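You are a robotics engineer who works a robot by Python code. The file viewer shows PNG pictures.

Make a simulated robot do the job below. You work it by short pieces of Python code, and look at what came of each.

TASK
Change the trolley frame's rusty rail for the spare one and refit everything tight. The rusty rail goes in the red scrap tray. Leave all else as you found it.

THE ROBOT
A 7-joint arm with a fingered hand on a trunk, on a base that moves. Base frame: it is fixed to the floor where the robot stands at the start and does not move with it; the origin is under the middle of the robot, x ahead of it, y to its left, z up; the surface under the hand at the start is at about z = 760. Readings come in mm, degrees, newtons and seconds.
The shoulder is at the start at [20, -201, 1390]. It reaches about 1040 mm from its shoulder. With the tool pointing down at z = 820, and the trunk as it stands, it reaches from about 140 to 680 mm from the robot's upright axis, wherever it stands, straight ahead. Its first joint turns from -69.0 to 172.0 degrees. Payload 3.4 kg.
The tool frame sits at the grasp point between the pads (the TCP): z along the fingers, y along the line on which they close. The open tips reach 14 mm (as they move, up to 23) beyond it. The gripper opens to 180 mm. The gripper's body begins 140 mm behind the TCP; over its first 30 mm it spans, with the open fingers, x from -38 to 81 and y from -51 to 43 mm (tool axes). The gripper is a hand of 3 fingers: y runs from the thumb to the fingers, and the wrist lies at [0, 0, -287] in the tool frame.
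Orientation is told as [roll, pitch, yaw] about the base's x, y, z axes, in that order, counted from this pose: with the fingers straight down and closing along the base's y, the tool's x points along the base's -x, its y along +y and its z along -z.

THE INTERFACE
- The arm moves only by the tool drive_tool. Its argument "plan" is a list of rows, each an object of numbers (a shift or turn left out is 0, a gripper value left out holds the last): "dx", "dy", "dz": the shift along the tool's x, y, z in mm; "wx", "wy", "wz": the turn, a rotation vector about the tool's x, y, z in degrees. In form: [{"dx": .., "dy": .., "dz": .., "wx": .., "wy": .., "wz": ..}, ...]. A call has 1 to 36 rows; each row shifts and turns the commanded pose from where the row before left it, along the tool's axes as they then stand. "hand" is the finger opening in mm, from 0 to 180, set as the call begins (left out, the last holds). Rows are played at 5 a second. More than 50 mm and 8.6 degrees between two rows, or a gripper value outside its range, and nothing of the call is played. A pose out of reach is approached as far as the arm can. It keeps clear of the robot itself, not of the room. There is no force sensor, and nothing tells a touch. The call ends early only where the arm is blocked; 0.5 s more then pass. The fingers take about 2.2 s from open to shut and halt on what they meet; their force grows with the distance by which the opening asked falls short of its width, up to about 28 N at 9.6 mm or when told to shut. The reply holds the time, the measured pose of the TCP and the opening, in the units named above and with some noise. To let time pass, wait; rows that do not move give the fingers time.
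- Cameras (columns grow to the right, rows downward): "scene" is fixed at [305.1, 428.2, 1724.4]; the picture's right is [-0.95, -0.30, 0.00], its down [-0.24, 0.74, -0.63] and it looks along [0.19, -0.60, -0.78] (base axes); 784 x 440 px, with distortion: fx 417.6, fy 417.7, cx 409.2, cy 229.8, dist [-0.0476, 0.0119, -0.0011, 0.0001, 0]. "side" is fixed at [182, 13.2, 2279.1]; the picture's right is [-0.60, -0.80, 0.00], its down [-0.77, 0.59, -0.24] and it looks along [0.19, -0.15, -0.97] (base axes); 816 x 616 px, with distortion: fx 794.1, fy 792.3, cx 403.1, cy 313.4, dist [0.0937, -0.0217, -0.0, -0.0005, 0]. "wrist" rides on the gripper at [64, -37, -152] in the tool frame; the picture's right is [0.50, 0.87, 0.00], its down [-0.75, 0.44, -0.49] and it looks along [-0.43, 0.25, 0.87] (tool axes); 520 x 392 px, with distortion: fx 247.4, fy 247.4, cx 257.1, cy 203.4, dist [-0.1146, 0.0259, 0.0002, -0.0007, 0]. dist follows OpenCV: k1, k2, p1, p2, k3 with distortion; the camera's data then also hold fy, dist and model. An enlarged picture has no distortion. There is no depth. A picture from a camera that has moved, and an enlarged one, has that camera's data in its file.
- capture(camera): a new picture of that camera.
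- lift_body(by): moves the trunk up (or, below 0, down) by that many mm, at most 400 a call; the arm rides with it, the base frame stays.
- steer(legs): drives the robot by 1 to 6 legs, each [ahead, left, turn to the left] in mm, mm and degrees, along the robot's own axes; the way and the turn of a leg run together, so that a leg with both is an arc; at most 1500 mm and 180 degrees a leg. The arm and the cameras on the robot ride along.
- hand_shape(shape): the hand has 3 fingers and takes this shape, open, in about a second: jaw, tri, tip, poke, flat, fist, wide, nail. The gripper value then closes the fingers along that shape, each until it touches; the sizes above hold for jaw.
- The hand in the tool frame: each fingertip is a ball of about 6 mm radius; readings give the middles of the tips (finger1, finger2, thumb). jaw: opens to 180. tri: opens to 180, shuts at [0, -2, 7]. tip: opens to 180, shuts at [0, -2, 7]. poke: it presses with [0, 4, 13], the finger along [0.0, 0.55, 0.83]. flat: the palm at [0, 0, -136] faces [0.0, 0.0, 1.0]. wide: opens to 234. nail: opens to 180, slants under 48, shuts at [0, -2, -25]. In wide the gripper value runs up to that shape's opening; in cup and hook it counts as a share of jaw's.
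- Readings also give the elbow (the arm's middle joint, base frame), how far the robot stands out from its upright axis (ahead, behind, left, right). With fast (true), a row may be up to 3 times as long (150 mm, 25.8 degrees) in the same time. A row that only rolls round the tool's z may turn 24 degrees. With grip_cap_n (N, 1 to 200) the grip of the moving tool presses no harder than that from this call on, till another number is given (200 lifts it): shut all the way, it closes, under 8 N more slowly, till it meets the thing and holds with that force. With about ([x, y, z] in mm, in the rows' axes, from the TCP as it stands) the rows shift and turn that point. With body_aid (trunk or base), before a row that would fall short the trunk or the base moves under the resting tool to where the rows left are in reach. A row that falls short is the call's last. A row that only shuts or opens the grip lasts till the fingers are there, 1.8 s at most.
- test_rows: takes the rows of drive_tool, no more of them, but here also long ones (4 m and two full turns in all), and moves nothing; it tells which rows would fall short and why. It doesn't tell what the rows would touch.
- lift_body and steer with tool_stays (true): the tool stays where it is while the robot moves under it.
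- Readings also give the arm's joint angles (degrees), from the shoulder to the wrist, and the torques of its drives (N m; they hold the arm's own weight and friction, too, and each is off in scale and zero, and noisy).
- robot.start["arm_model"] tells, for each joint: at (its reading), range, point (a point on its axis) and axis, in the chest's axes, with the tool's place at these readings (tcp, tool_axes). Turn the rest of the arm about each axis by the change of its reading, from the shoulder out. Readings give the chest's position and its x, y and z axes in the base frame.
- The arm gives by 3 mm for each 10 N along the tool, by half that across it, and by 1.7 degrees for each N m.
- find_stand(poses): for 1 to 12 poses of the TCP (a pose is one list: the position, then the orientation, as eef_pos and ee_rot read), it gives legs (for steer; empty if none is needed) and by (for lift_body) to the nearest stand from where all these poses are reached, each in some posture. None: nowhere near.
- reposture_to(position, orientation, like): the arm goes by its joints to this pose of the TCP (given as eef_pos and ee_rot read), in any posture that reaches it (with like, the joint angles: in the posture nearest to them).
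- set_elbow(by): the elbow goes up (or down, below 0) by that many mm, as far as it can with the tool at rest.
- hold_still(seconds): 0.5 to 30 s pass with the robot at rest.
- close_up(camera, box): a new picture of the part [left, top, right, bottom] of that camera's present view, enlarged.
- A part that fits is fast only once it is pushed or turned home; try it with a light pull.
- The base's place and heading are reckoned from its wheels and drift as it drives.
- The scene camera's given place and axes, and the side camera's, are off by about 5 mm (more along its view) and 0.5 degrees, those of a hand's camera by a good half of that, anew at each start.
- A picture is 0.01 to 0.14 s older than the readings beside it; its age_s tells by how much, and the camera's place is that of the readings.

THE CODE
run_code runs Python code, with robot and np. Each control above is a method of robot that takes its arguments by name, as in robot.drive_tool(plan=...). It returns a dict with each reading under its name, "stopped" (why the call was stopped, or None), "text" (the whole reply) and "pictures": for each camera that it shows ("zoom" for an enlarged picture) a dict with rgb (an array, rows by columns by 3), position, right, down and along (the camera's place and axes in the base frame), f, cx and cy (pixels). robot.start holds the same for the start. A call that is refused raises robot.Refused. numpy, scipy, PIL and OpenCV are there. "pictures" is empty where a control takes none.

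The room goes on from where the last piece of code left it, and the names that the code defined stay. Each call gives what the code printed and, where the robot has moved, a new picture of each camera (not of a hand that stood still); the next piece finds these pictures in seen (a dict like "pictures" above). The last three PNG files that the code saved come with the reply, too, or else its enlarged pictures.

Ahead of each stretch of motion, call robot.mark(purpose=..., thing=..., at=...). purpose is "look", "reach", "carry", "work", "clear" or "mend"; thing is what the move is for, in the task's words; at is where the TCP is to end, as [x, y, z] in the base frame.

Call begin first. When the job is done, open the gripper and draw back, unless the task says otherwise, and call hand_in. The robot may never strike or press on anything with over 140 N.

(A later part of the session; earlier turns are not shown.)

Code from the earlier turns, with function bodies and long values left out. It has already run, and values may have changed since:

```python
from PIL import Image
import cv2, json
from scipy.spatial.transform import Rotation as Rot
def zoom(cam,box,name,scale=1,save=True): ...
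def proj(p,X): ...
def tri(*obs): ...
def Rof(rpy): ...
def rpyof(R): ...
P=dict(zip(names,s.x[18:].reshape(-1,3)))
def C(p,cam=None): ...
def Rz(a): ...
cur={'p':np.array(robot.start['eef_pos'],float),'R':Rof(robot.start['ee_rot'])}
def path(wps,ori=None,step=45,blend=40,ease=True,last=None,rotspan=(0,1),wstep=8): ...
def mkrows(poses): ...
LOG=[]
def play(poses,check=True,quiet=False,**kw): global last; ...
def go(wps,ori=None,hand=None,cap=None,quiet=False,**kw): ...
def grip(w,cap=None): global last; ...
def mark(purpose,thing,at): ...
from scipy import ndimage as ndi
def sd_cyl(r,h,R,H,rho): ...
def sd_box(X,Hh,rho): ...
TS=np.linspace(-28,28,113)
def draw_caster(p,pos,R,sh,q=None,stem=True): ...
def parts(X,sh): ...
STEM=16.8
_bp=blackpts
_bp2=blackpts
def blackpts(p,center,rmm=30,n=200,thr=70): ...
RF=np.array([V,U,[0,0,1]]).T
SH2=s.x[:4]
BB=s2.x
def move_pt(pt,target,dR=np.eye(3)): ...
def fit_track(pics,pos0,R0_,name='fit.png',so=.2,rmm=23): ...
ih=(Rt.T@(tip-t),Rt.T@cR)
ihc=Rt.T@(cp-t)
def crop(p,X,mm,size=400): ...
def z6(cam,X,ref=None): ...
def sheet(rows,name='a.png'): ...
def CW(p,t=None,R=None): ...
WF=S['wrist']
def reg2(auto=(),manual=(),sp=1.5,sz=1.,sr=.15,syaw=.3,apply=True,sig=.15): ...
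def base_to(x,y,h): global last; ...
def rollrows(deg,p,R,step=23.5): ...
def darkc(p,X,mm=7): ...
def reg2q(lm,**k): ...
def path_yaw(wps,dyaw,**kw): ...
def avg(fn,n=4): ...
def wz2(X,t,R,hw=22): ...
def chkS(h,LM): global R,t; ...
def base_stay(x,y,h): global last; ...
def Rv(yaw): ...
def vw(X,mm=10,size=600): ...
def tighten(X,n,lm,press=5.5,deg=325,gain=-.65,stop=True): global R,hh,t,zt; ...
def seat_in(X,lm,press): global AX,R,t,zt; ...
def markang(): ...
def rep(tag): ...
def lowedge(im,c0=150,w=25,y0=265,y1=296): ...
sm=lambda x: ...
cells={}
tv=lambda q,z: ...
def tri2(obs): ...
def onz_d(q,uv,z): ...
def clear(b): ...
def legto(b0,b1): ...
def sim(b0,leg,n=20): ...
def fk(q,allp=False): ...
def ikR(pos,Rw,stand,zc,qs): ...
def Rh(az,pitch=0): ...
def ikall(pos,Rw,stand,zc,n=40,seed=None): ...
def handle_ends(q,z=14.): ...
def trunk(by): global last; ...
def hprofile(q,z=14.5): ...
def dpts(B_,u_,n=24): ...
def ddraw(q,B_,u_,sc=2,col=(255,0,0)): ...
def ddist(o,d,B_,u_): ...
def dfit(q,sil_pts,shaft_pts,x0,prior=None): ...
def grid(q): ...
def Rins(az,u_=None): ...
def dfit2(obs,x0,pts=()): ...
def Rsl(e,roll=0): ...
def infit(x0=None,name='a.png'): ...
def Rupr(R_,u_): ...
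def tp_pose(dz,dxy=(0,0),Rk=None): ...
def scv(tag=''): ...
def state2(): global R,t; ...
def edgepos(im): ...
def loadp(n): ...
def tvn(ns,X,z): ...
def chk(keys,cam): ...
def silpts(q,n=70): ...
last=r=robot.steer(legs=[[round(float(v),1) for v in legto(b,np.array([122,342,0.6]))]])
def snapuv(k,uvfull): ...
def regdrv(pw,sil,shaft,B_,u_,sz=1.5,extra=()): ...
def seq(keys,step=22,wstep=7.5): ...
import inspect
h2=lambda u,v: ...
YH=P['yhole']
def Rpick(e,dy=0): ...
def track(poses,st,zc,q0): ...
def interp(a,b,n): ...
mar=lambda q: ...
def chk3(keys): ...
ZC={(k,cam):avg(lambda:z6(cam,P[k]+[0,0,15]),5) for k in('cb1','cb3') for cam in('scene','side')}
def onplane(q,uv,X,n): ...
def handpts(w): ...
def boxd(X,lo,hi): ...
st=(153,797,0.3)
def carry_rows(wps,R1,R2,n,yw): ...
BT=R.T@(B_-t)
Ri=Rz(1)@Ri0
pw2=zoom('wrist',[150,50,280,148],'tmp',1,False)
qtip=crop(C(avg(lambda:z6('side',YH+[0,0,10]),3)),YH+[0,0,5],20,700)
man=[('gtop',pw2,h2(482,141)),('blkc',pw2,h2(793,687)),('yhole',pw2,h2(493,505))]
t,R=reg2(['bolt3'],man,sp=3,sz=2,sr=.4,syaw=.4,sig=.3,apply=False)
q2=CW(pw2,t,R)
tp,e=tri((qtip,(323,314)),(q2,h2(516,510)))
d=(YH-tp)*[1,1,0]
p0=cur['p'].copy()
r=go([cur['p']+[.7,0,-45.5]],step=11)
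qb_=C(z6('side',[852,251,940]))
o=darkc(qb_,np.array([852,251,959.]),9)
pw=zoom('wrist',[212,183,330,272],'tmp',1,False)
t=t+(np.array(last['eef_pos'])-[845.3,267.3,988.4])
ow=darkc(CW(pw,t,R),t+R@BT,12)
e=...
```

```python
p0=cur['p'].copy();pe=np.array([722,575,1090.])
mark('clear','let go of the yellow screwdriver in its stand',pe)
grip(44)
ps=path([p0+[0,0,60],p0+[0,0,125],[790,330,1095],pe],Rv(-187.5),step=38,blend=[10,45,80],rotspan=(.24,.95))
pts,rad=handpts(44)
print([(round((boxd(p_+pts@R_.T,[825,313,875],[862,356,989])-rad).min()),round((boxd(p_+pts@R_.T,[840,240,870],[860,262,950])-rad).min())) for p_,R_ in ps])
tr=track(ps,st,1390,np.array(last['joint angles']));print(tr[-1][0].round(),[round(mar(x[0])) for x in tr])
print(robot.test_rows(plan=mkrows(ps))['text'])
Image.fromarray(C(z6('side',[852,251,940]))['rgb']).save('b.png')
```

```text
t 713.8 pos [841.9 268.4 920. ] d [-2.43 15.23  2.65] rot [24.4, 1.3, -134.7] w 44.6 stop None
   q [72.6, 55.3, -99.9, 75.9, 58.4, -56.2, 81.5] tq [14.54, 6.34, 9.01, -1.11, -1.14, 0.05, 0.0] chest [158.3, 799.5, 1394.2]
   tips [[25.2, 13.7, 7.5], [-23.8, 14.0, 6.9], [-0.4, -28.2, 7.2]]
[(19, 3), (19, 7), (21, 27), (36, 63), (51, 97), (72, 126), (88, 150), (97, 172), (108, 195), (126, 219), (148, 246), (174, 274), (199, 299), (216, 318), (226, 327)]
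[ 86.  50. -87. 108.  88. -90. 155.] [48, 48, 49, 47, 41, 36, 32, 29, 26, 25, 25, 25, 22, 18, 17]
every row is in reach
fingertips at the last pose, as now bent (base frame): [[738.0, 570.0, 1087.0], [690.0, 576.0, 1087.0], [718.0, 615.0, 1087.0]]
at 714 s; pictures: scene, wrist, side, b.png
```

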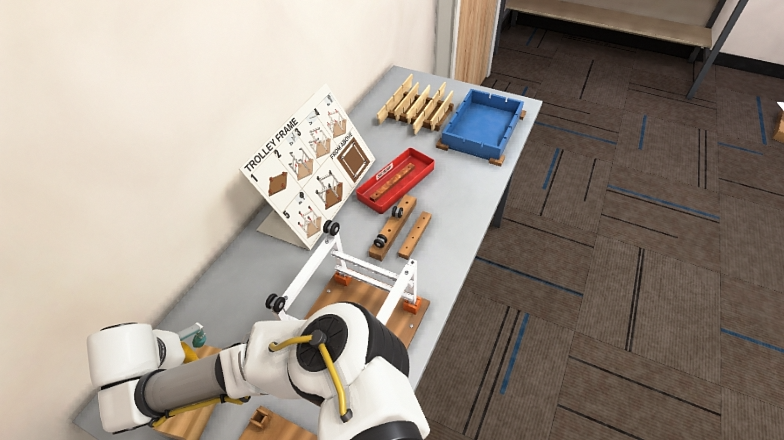

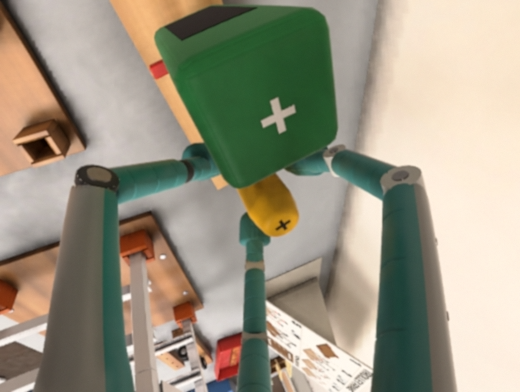

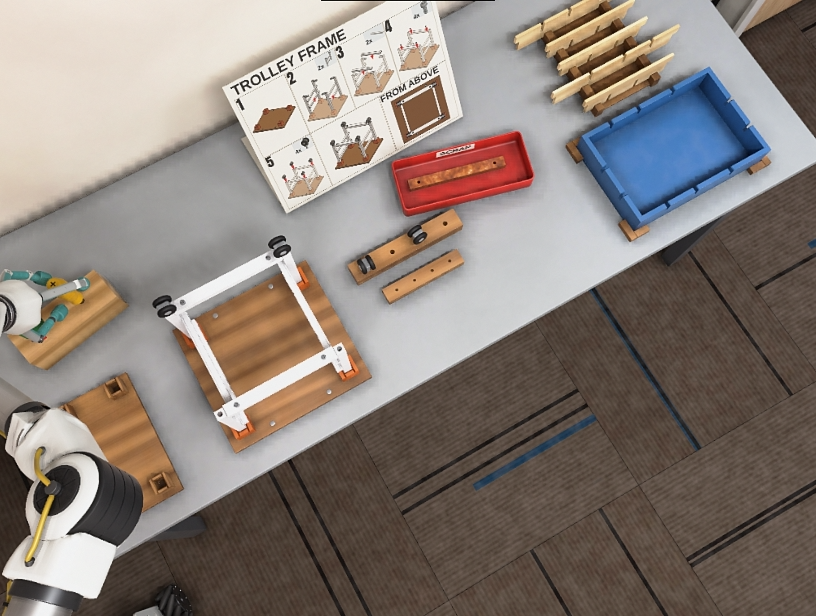

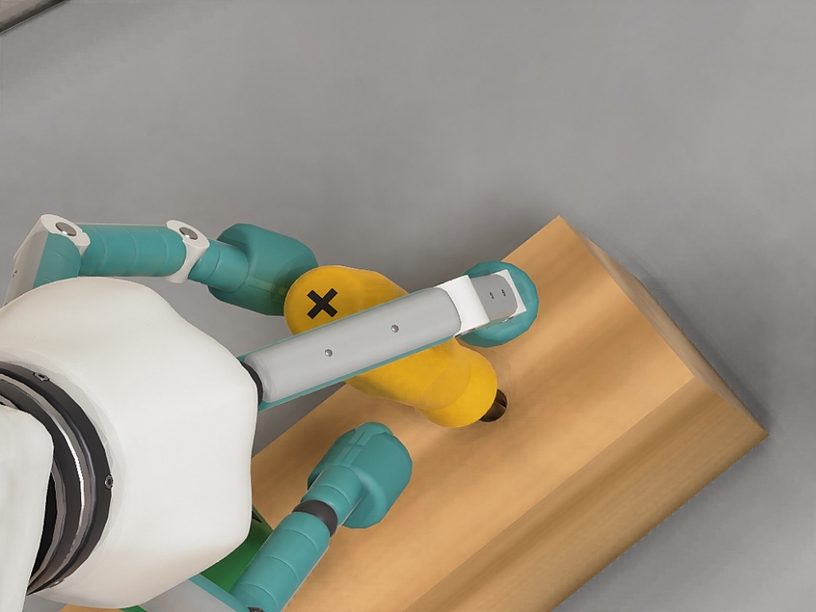

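```python
r=play(ps)
cL0,RL0,tipL0=fit_track([C(ZC['cb1','scene']),C(ZC['cb1','side'])],P['cb1']+[-4.5,.6,23.3],RF@Rz(90),name='f1.png');print(tipL0-P['cb1'])
cR0,RR0,tipR0=fit_track([C(ZC['cb3','scene']),C(ZC['cb3','side'])],P['cb3']+[.6,4.5,23.3],RF,name='f2.png');print(tipR0-P['cb3'])
mark('reach','the left caster in its block',cL0+[0,0,6.5])
r=base_to(31,-5,.6);print(cur['p'])
```

```text
t 717.3 pos [ 714.5  587.5 1093.9] d [-7.5 12.5  3.9] rot [-0.7, 0.2, 173.4] w 45.2 stop None
   q [87.1, 50.6, -87.5, 110.1, 88.1, -90.2, 156.3] tq [14.97, 0.23, 10.27, -0.06, -0.97, 0.08, -0.01] chest [156.4, 800.6, 1393.4]
Traceback (most recent call last):
  File "code387", line 2, in <module>
    cL0,RL0,tipL0=fit_track([C(ZC['cb1','scene']),C(ZC['cb1','side'])],P['cb1']+[-4.5,.6,23.3],RF@Rz(90),name='f1.png');print(tipL0-P['cb1'])
                  ~~~~~~~~~^^^^^^^^^^^^^^^^^^^^^^^^^^^^^^^^^^^^^^^^^^^^^^^^^^^^^^^^^^^^^^^^^^^^^^^^^^^^^^^^^^^^^^^^^^^^
  File "code41", line 9, in fit_track
    data=[(p,rays(p,blackpts(p,pos0,rmm,n=300))) for p in pics]
                    ~~~~~~~~^^^^^^^^^^^^^^^^^^
  File "code32", line 9, in blackpts
    def blackpts(p,center,rmm=30,n=200,thr=70): return snap(p,_bp2(p,center,rmm,n,thr))
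                                                       ~~~~^^^^^^^^^^^^^^^^^^^^^^^^^^^^
TypeError: snap() takes 0 positional arguments but 2 were given
at 717 s; pictures: scene, wrist, side
```

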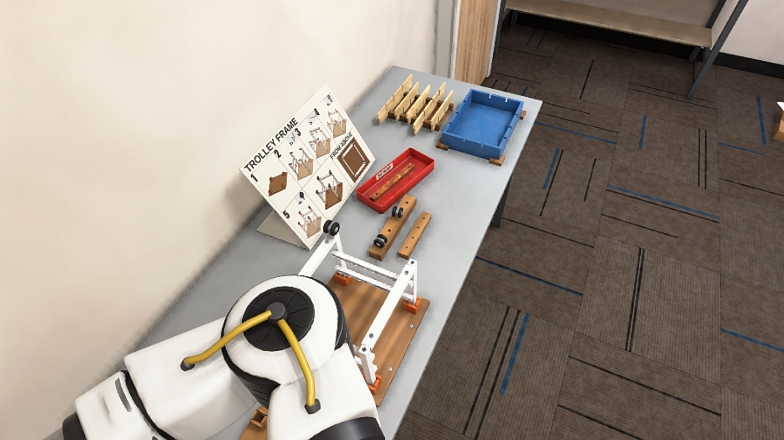

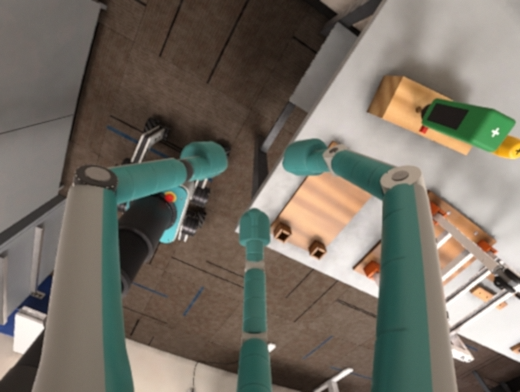

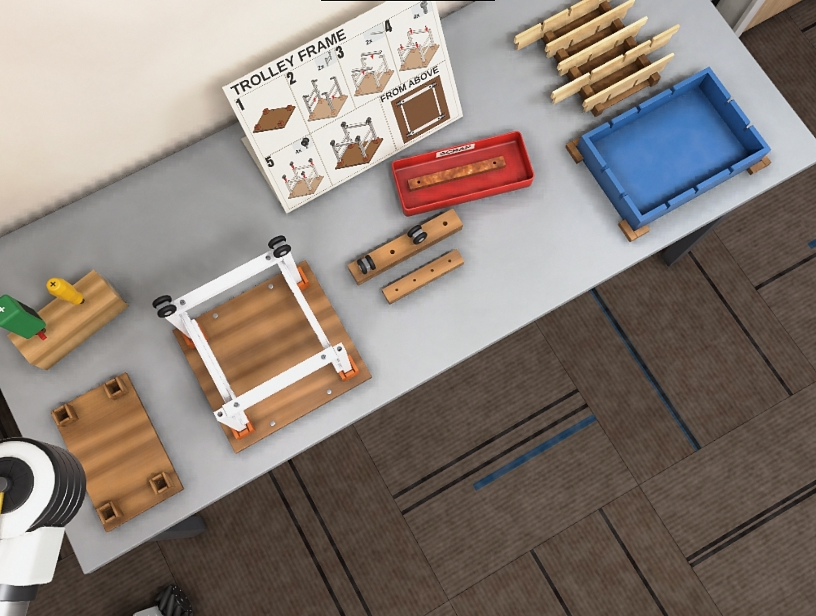

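```python
def snap(p,q,rng=5):
    g=cv2.GaussianBlur(p['rgb'].astype(np.float32).mean(2),(0,0),1.0);gb=cv2.GaussianBlur(g,(0,0),2.5);gy,gx=np.gradient(gb)
    n=np.c_[ndi.map_coordinates(gx,q.T[::-1],order=1),ndi.map_coordinates(gy,q.T[::-1],order=1)];n/=np.linalg.norm(n,axis=1)[:,None]+1e-9
    ts=np.arange(-rng,rng+.01,.25);Q=q[:,None]+ts[None,:,None]*n[:,None];v=ndi.map_coordinates(g,[Q[...,1],Q[...,0]],order=3,mode='nearest');dv=np.gradient(v,axis=1)
    return q+ts[dv.argmax(1)][:,None]*n
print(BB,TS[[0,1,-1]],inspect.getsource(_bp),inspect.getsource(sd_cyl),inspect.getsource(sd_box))
cL0,RL0,tipL0=fit_track([C(ZC['cb1','scene']),C(ZC['cb1','side'])],P['cb1']+[-4.5,.6,23.3],RF@Rz(90),name='f1.png');print(tipL0-P['cb1'])
cR0,RR0,tipR0=fit_track([C(ZC['cb3','scene']),C(ZC['cb3','side'])],P['cb3']+[.6,4.5,23.3],RF,name='f2.png');print(tipR0-P['cb3'])
```

```text
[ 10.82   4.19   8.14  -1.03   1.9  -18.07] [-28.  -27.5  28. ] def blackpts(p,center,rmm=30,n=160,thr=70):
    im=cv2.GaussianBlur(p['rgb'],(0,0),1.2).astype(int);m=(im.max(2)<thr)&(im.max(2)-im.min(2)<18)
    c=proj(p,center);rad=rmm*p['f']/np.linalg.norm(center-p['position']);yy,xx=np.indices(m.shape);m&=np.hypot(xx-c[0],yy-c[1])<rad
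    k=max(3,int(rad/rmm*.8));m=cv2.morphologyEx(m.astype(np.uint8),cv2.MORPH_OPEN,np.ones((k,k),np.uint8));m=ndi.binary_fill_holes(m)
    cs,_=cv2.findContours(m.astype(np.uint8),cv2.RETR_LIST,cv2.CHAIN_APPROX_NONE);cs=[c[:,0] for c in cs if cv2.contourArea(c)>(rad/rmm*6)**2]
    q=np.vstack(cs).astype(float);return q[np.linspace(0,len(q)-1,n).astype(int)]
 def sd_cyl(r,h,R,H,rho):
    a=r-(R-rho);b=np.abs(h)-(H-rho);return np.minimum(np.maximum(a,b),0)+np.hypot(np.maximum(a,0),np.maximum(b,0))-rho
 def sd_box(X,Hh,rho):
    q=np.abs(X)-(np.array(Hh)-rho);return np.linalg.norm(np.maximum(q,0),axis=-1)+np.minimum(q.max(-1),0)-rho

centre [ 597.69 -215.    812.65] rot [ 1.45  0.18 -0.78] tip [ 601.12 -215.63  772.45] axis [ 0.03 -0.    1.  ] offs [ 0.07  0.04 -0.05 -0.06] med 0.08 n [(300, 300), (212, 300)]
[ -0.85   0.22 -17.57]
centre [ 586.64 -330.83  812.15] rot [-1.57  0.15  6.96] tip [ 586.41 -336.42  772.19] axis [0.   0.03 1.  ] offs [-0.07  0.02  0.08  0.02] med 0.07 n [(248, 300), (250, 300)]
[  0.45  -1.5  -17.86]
at 717 s; pictures: f1.png, f2.png
```

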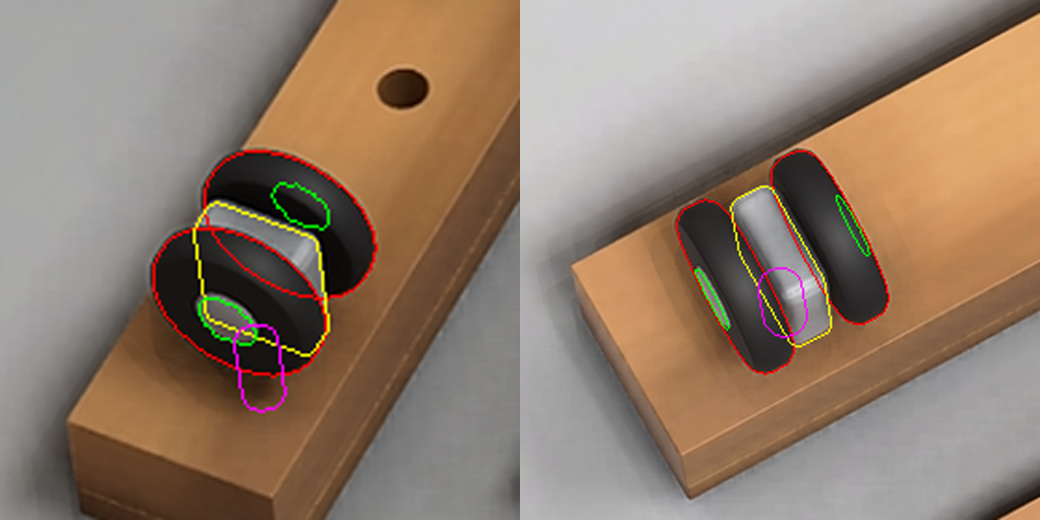

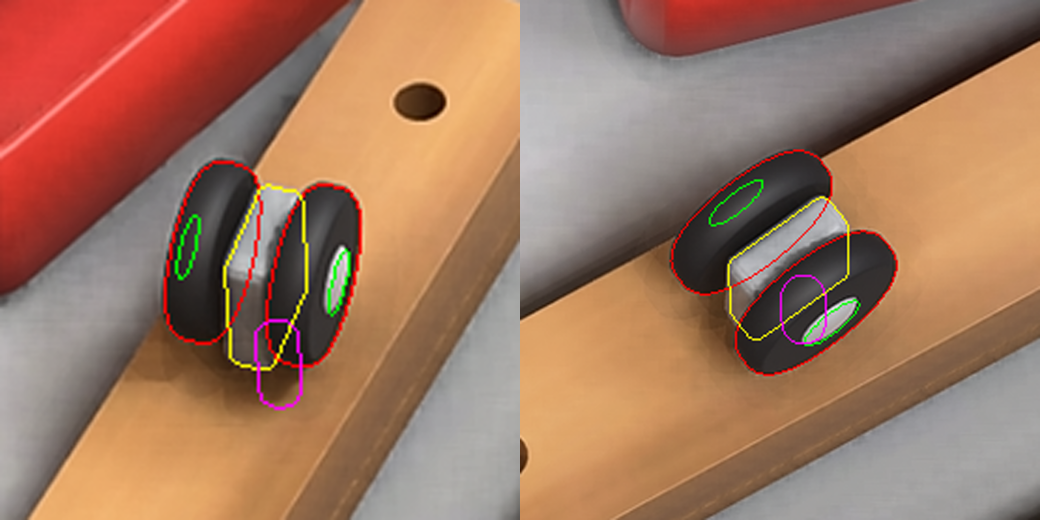

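```python
RgL=Rv(-188.3);GL=cL0+3.6*RgL[:,1]+[0,0,6.5];print(GL)
mark('reach','the left caster in its block',GL)
r=base_to(31,-5,.6);print(cur['p'],rpyof(cur['R']))
q=CW(WF);im=cv2.resize(robot.capture(camera='wrist')['pictures']['wrist']['rgb'],None,fx=2,fy=2,interpolation=cv2.INTER_CUBIC)
for k in ['postR','postL','bolt1','bolt2','bolt3','cb2','cb4','sb1','sb2','sb3','sb4']:
    c=proj(q,P[k])*2
    if np.abs(c).max()<2000: cv2.drawMarker(im,tuple(int(round(v)) for v in c),(255,0,0),cv2.MARKER_CROSS,7,1)
Image.fromarray(im).save('a.png')
```

```text
[ 597.17 -218.56  819.14]
t 721.8 pos [ 595.  -227.3 1093.5] d [-7.5 12.5  3.5] rot [-0.8, 0.3, 173.8] w 45.1 stop None
   q [87.2, 50.1, -87.6, 110.1, 88.1, -90.3, 156.7] tq [15.07, -0.7, 10.48, -0.24, -1.02, -0.08, 0.02] chest [36.8, -21.3, 1392.6]
base [33.2, -5.4, 0.7]
[ 602.5 -239.8 1090. ] [ -0.24   0.3  172.9 ]
at 722 s; pictures: scene, wrist, side, a.png
```

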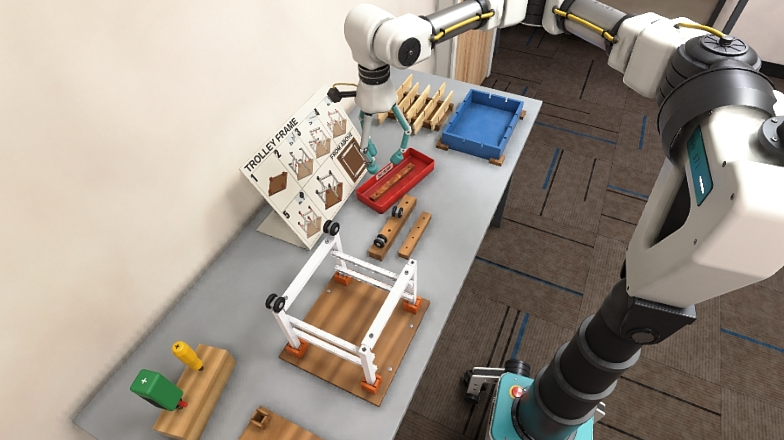

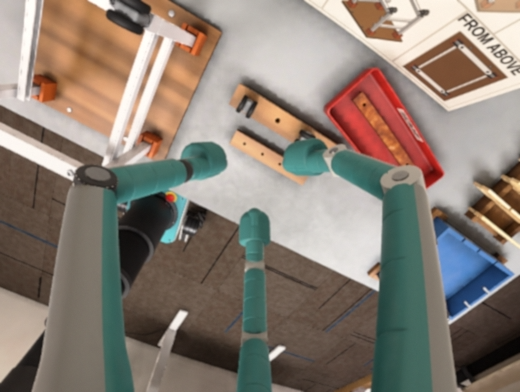

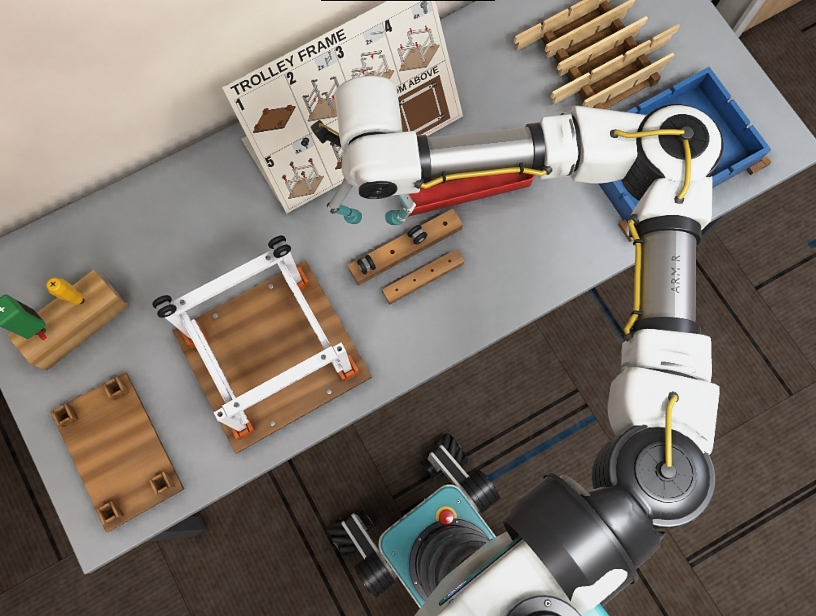

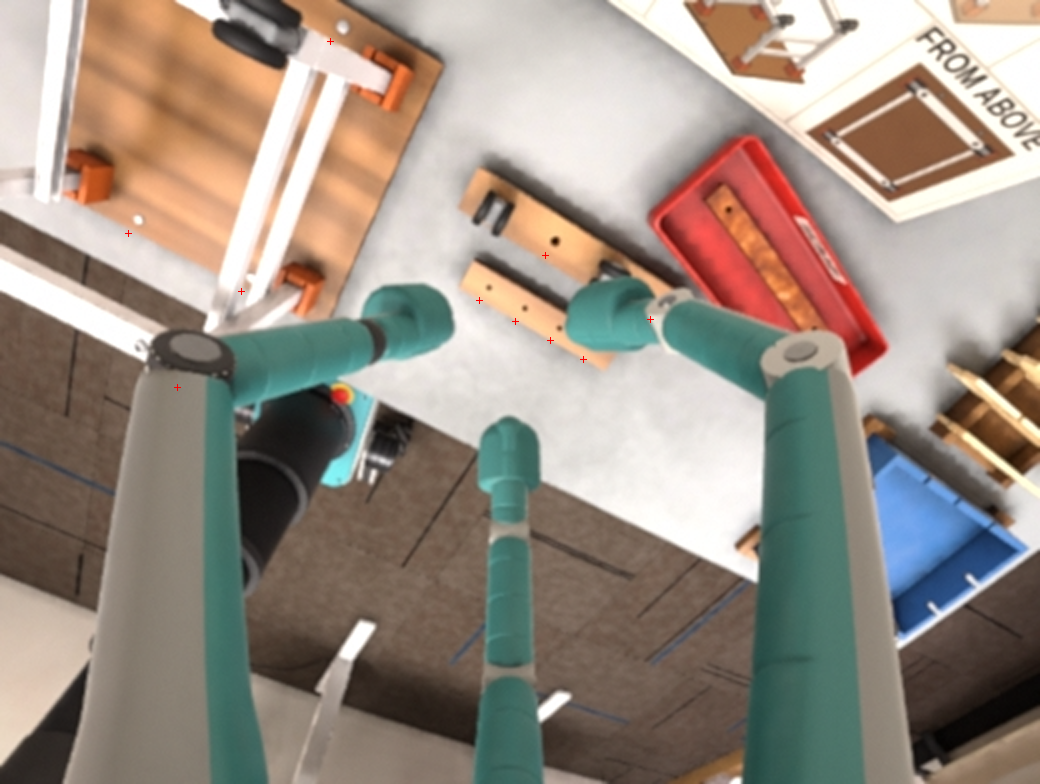

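```python
pf=robot.capture(camera='wrist')['pictures']['wrist']
man=[(k,pf,h2(*uv)) for k,uv in [('cb2',(555,241.5)),('sb1',(488.5,287.5)),('sb2',(525,308)),('bolt2',(138,220))]]
bk=min(['bolt1','bolt2','bolt3'],key=lambda k:np.linalg.norm(proj(CW(WF),P[k])*2-[128,233]));man[3]=(bk,)+man[3][1:]
t,R=reg2((),man,sp=20,sz=3,sr=.3,syaw=1.,sig=.6)
t,R=reg2(['cb2','sb1','sb2',bk],sp=2,sz=2,sr=.3,syaw=.5);print(np.array(last['eef_pos'])-t)
ps=path([GL+[0,0,140],GL+[0,0,32]],RgL,step=42,blend=40,rotspan=(0,.5));r=play(ps,hand=50,grip_cap_n=200)
t,R=reg2(['cb2','cb4','sb1','sb2','sb3','sb4'],sp=3,sz=3,sr=.4,syaw=.5,apply=False);print(t-cur['p'])
def cviews(c,t,R,cams=('wrist','scene','side')):
    out=[]
    for cam in cams: out.append(CW(wz2(c+[0,0,-5],t,R,40),t,R) if cam=='wrist' else C(avg(lambda:z6(cam,c+[0,0,-5]),2)))
    return out
vs=cviews(cL0,t,R);cL1,RL1,tipL1=fit_track([vs[0],C(ZC['cb1','scene']),C(ZC['cb1','side'])],cL0,RF@Rz(90),name='f1.png');print(tipL1-P['cb1'])
```

```text
reg [-13.37   2.32   5.03   0.28   0.14  -0.08] res [ 0.12 -0.18  0.36  0.19 -0.24  0.06 -0.21  0.02] -> [ 589.13 -237.48 1095.03] [ -0.5    0.13 172.82]
reg [-0.28  0.29  0.11  0.37  0.03  0.07] res [-0.06  0.04  0.06  0.01  0.02 -0.05 -0.01 -0.  ] -> [ 588.85 -237.19 1095.14] [ -0.61   0.22 172.89]
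[ 6.15  9.89 -1.64]
t 724.5 pos [ 603.4 -204.8  849.6] d [ 6.23 13.76 -1.54] rot [-1.1, 0.3, 172.8] w 50.1 stop None
   q [67.5, 41.4, -96.9, 94.6, 70.3, -69.4, 155.6] tq [14.8, 4.67, 9.67, 1.42, -0.93, 0.08, -0.05] chest [37.6, -12.7, 1391.1]
bad cb4 4.69
bad sb1 1.28
reg [ 0.01  1.56 -2.85  0.62 -0.12  0.08] res [ 0.03 -0.01 -0.03  0.09  0.02 -0.02 -0.02 -0.05] -> [ 597.18 -217.    848.29] [ -0.88   0.33 171.78]
[ 0.01  1.56 -2.85]
centre [ 597.66 -215.09  812.52] rot [ 1.04  0.29 -0.7 ] tip [ 601.37 -215.83  772.34] axis [0.02 0.   1.  ] offs [-0.02 -0.1   0.12  0.06  0.04 -0.05] med 0.07 n [(247, 300), (300, 300), (213, 300)]
[ -0.6    0.03 -17.68]
at 725 s; pictures: scene, wrist, side, f1.png
```

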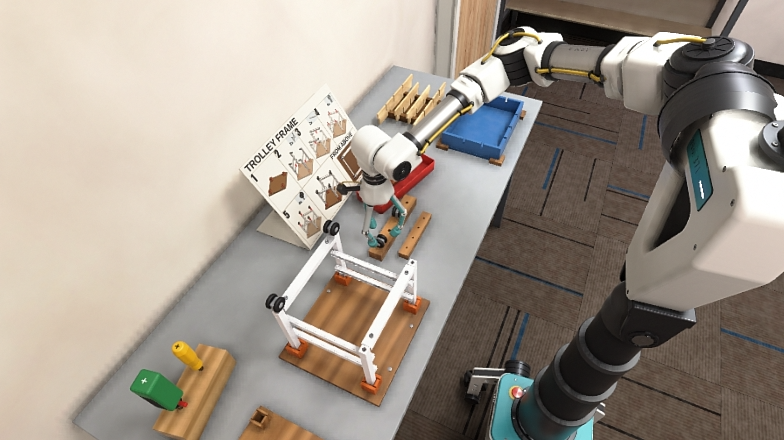

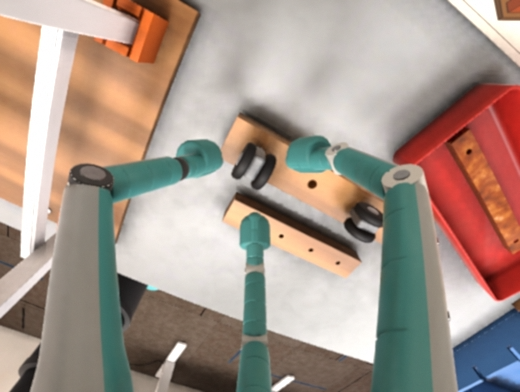

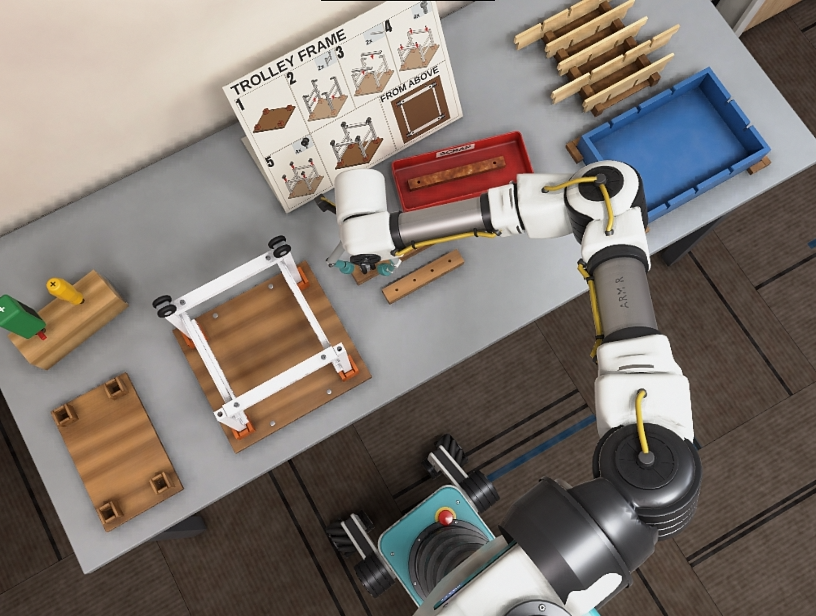

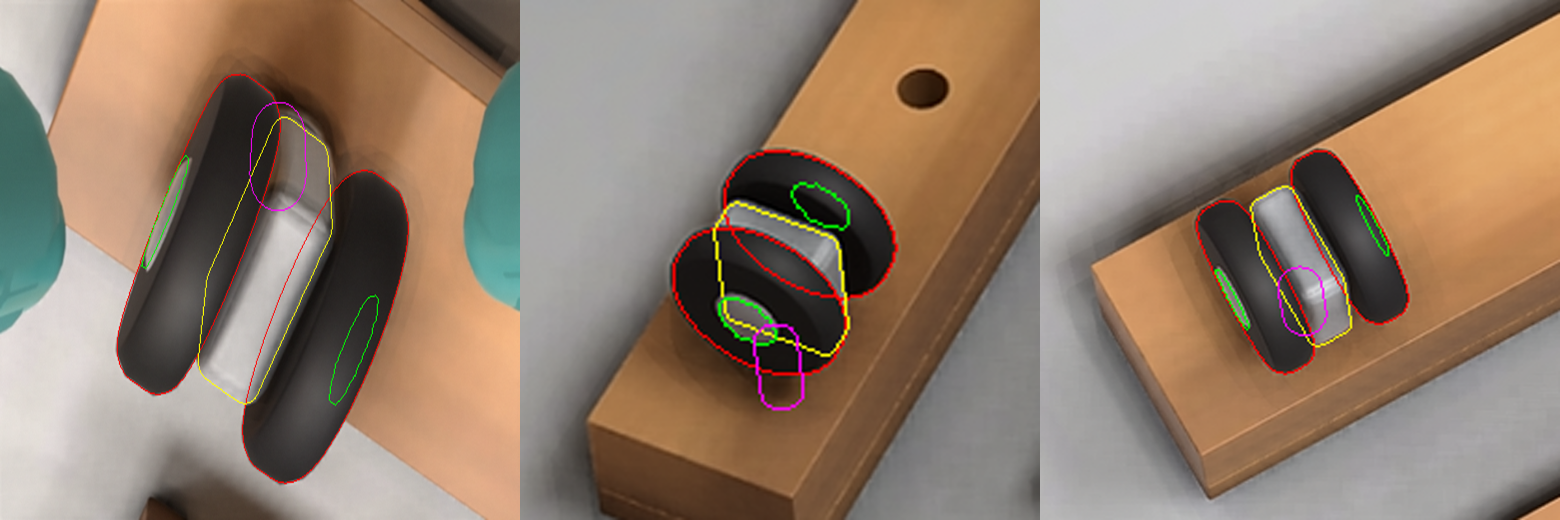

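```python
cur['p']=t.copy();cur['R']=R.copy();Rg=Rof([0,0,-188.2]);GL=cL1+3.5*Rg[:,1]+[0,0,6.5]
r=play(path([GL+[0,0,16],GL],Rg,step=10,blend=8,rotspan=(0,.6)),hand=44)
t,R=reg2(['cb2','sb2','sb3','sb4'],sp=2,sz=2,sr=.4,syaw=.4,apply=False);print(t-GL,'caster in tool',R.T@(cL1-t),r['fingertips'])
vs=cviews(cL1,t,R,('wrist','scene'));c_,R_,tp=fit_track(vs,cL1,RL1,name='f1.png')
```

```text
t 726.0 pos [ 603.6 -209.   819.1] d [6.43 9.55 0.08] rot [0.2, 0.0, 172.7] w 42.7 stop None
   q [65.8, 39.2, -98.5, 90.4, 69.3, -67.4, 154.9] tq [15.77, 3.59, 9.12, 1.25, -0.97, 0.06, 0.04] chest [37.6, -13.1, 1392.7]
reg [-0.01 -1.82  0.8  -0.09 -0.02 -0.07] res [ 0.02  0.01  0.01  0.01 -0.02 -0.03  0.01  0.02] -> [ 597.16 -220.37  819.82] [  0.09   0.03 171.73]
[-0.01 -1.82  0.8 ] caster in tool [-0.26 -5.31  7.3 ] [[24.6, 15.1, 8.5], [-24.6, 13.2, 6.3], [-0.3, -27.8, 8.0]]
centre [ 597.68 -214.98  813.04] rot [-0.31  0.16  0.04] tip [ 601.58 -215.86  772.89] axis [0.01 0.01 1.  ] offs [-0.07 -0.07  0.02 -0.12] med 0.07 n [(262, 300), (244, 248)]
at 726 s; pictures: scene, wrist, side, f1.png
```

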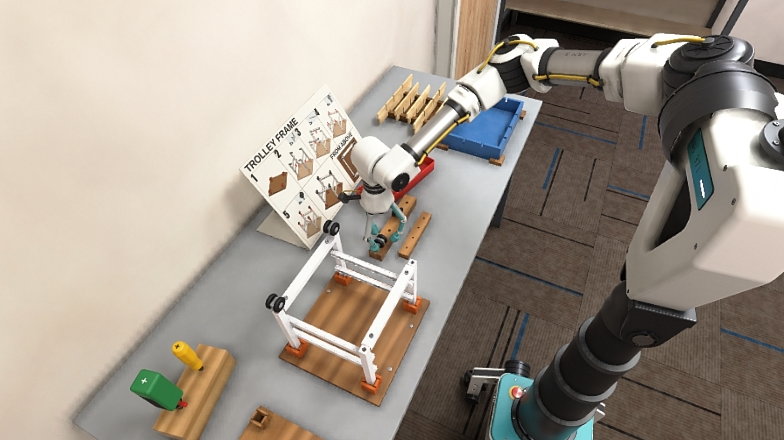

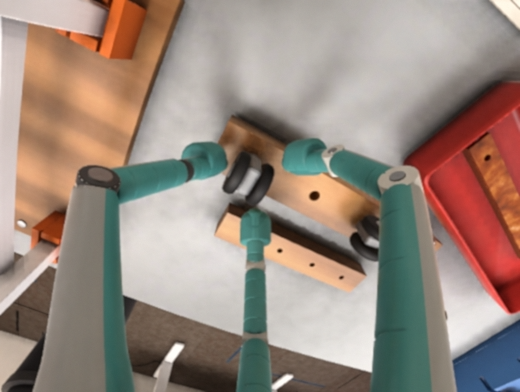

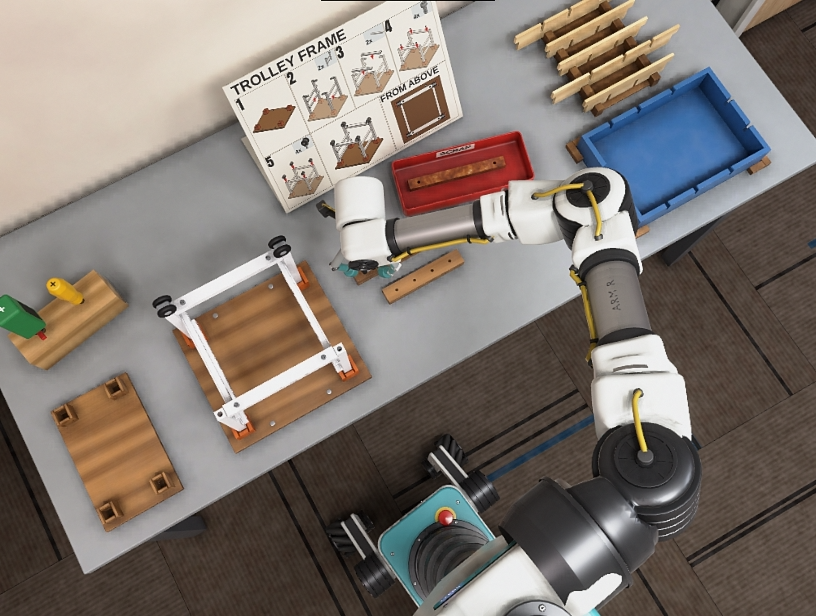

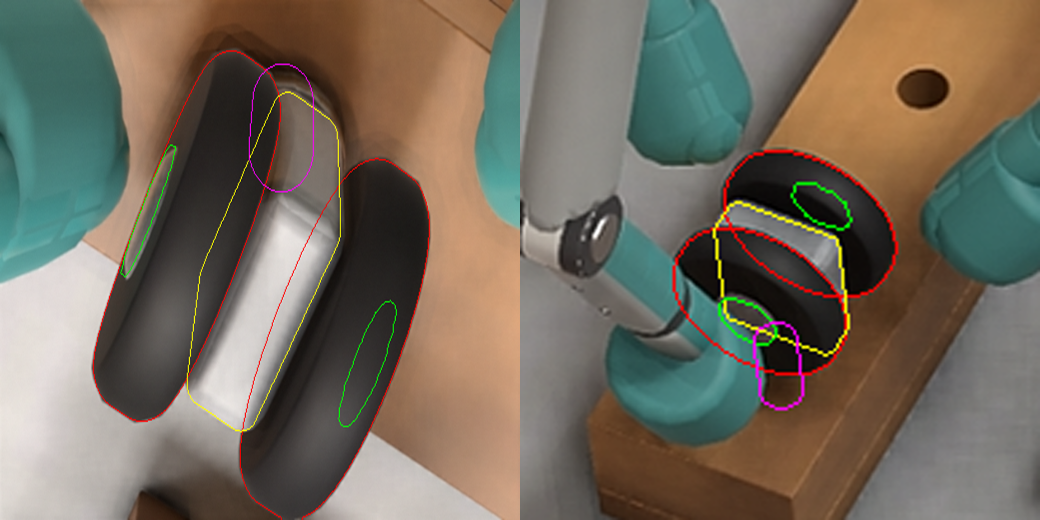

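```python
cur['p']=t.copy()
r=play([(GL+[.2,.2,0],Rg)])
r=grip(28.5)
t,R=reg2q(['cb2','sb2','sb3','sb4'],sp=2,sz=2,sr=.4,syaw=.4)
vs=cviews(cL1,t,R,('wrist','scene'));c_,R_,tp=fit_track(vs,cL1,RL1,name='f1.png');print(t-GL,'in tool',R.T@(c_-t),R.T@(tp-t))
```

```text
t 726.7 pos [ 604.3 -205.5  818.2] d [ 6.93 12.85 -0.82] rot [0.2, 0.0, 172.7] w 42.7 stop None
   q [65.7, 38.9, -98.5, 90.2, 69.2, -67.4, 155.1] tq [15.75, 3.34, 9.49, 1.8, -1.01, -0.14, 0.04] chest [37.6, -13.2, 1392.8]
t 728.0 pos [ 604.4 -205.5  818.3] d [ 7.03 12.85 -0.72] rot [0.2, 0.0, 172.7] w 32.7 stop None
   q [65.7, 38.9, -98.5, 90.2, 69.1, -67.4, 155.1] tq [15.56, 3.18, 9.39, 2.05, -0.93, 0.1, -0.02] chest [37.6, -13.2, 1392.8]
   tips [[18.9, 9.9, 6.4], [-19.6, 10.2, 6.3], [0.1, -19.2, 5.8]]
centre [ 598.03 -215.94  813.72] rot [-1.9  -1.96 -0.03] tip [ 603.25 -215.52  773.71] axis [-0.02 -0.03  1.  ] offs [-0.12 -0.08  0.01 -0.17] med 0.08 n [(230, 248), (193, 193)]
[ 0.4   0.75 -0.13] in tool [ 0.18 -1.92  5.16] [ 5.22 -3.17 45.18]
at 728 s; pictures: scene, wrist, side, f1.png
```

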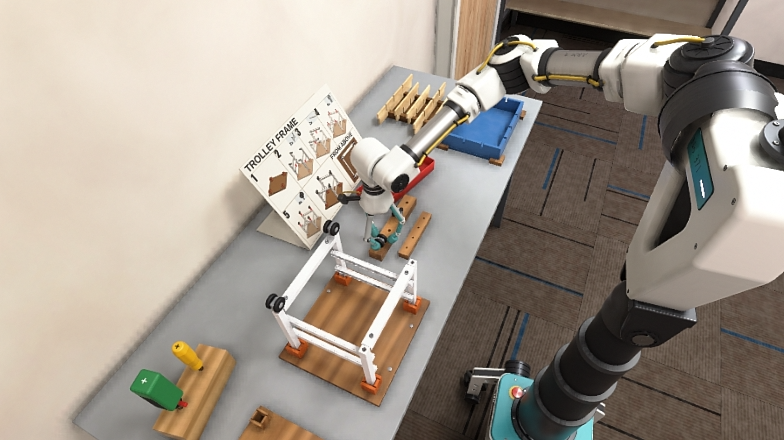

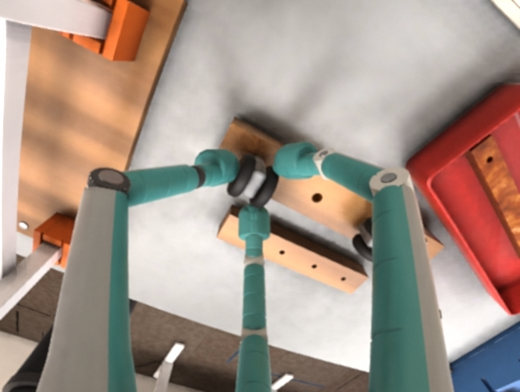

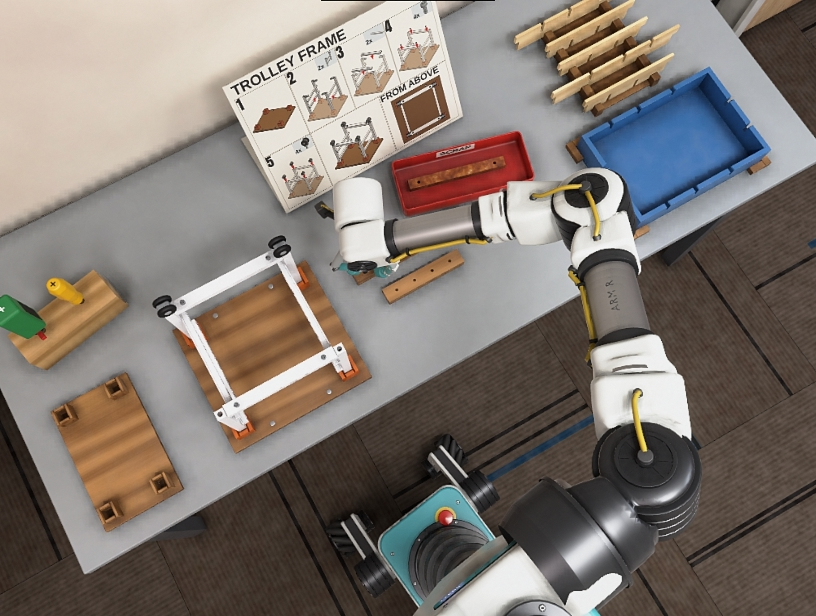

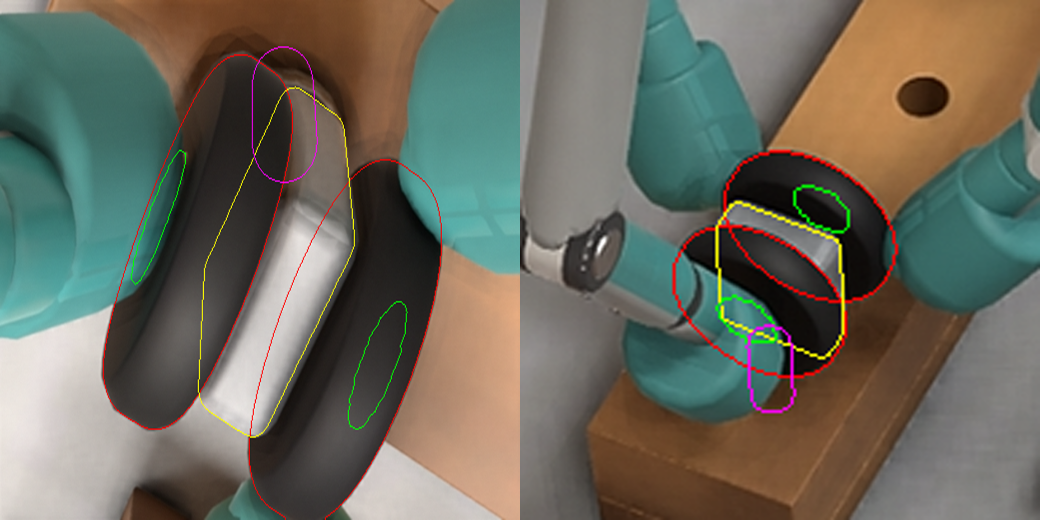

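```python
mark('carry','the left caster back to its post',P['postL']+[0,0,48])
p0=cur['p'].copy()
r=play([(p0+[0,0,z],Rg) for z in(2,6,12,19,26,32,35)]);print(r['fingertips'])
t,R=reg2q(['cb2','sb2','sb3','sb4'],sp=2,sz=2,sr=.4,syaw=.4)
c0=c_+[0,0,35];vs=cviews(c0,t,R,('wrist','scene'));c_,R_,tp=fit_track(vs,c0,R_,name='f1.png');print(t-cur['p'],'in tool',R.T@(c_-t),R.T@(tp-t))
sheet([[crop(v,c_+[0,0,-15],32,700)['rgb'] for v in vs]],'a.png')
```

```text
t 729.9 pos [ 603.5 -205.8  854.3] d [ 6.13 12.55  0.28] rot [0.2, 0.1, 172.7] w 32.8 stop None
   q [67.9, 40.8, -96.9, 94.5, 70.3, -70.9, 156.0] tq [15.94, 4.59, 9.91, 1.88, -0.89, -0.14, -0.04] chest [37.6, -13.2, 1392.8]
[[19.7, 11.1, 6.9], [-20.2, 10.2, 7.1], [-0.2, -18.0, 6.1]]
centre [ 597.48 -215.74  849.01] rot [ 1.68 -1.67  0.34] tip [ 601.7  -213.96  808.92] axis [ 0.01 -0.06  1.  ] offs [-0.26 -0.14  0.01 -0.35] med 0.08 n [(219, 238), (192, 192)]
[-0.42  1.12 -0.02] in tool [ 0.31 -1.56  4.99] [ 4.19 -3.93 45.09]
at 730 s; pictures: scene, wrist, side, f1.png, a.png
```

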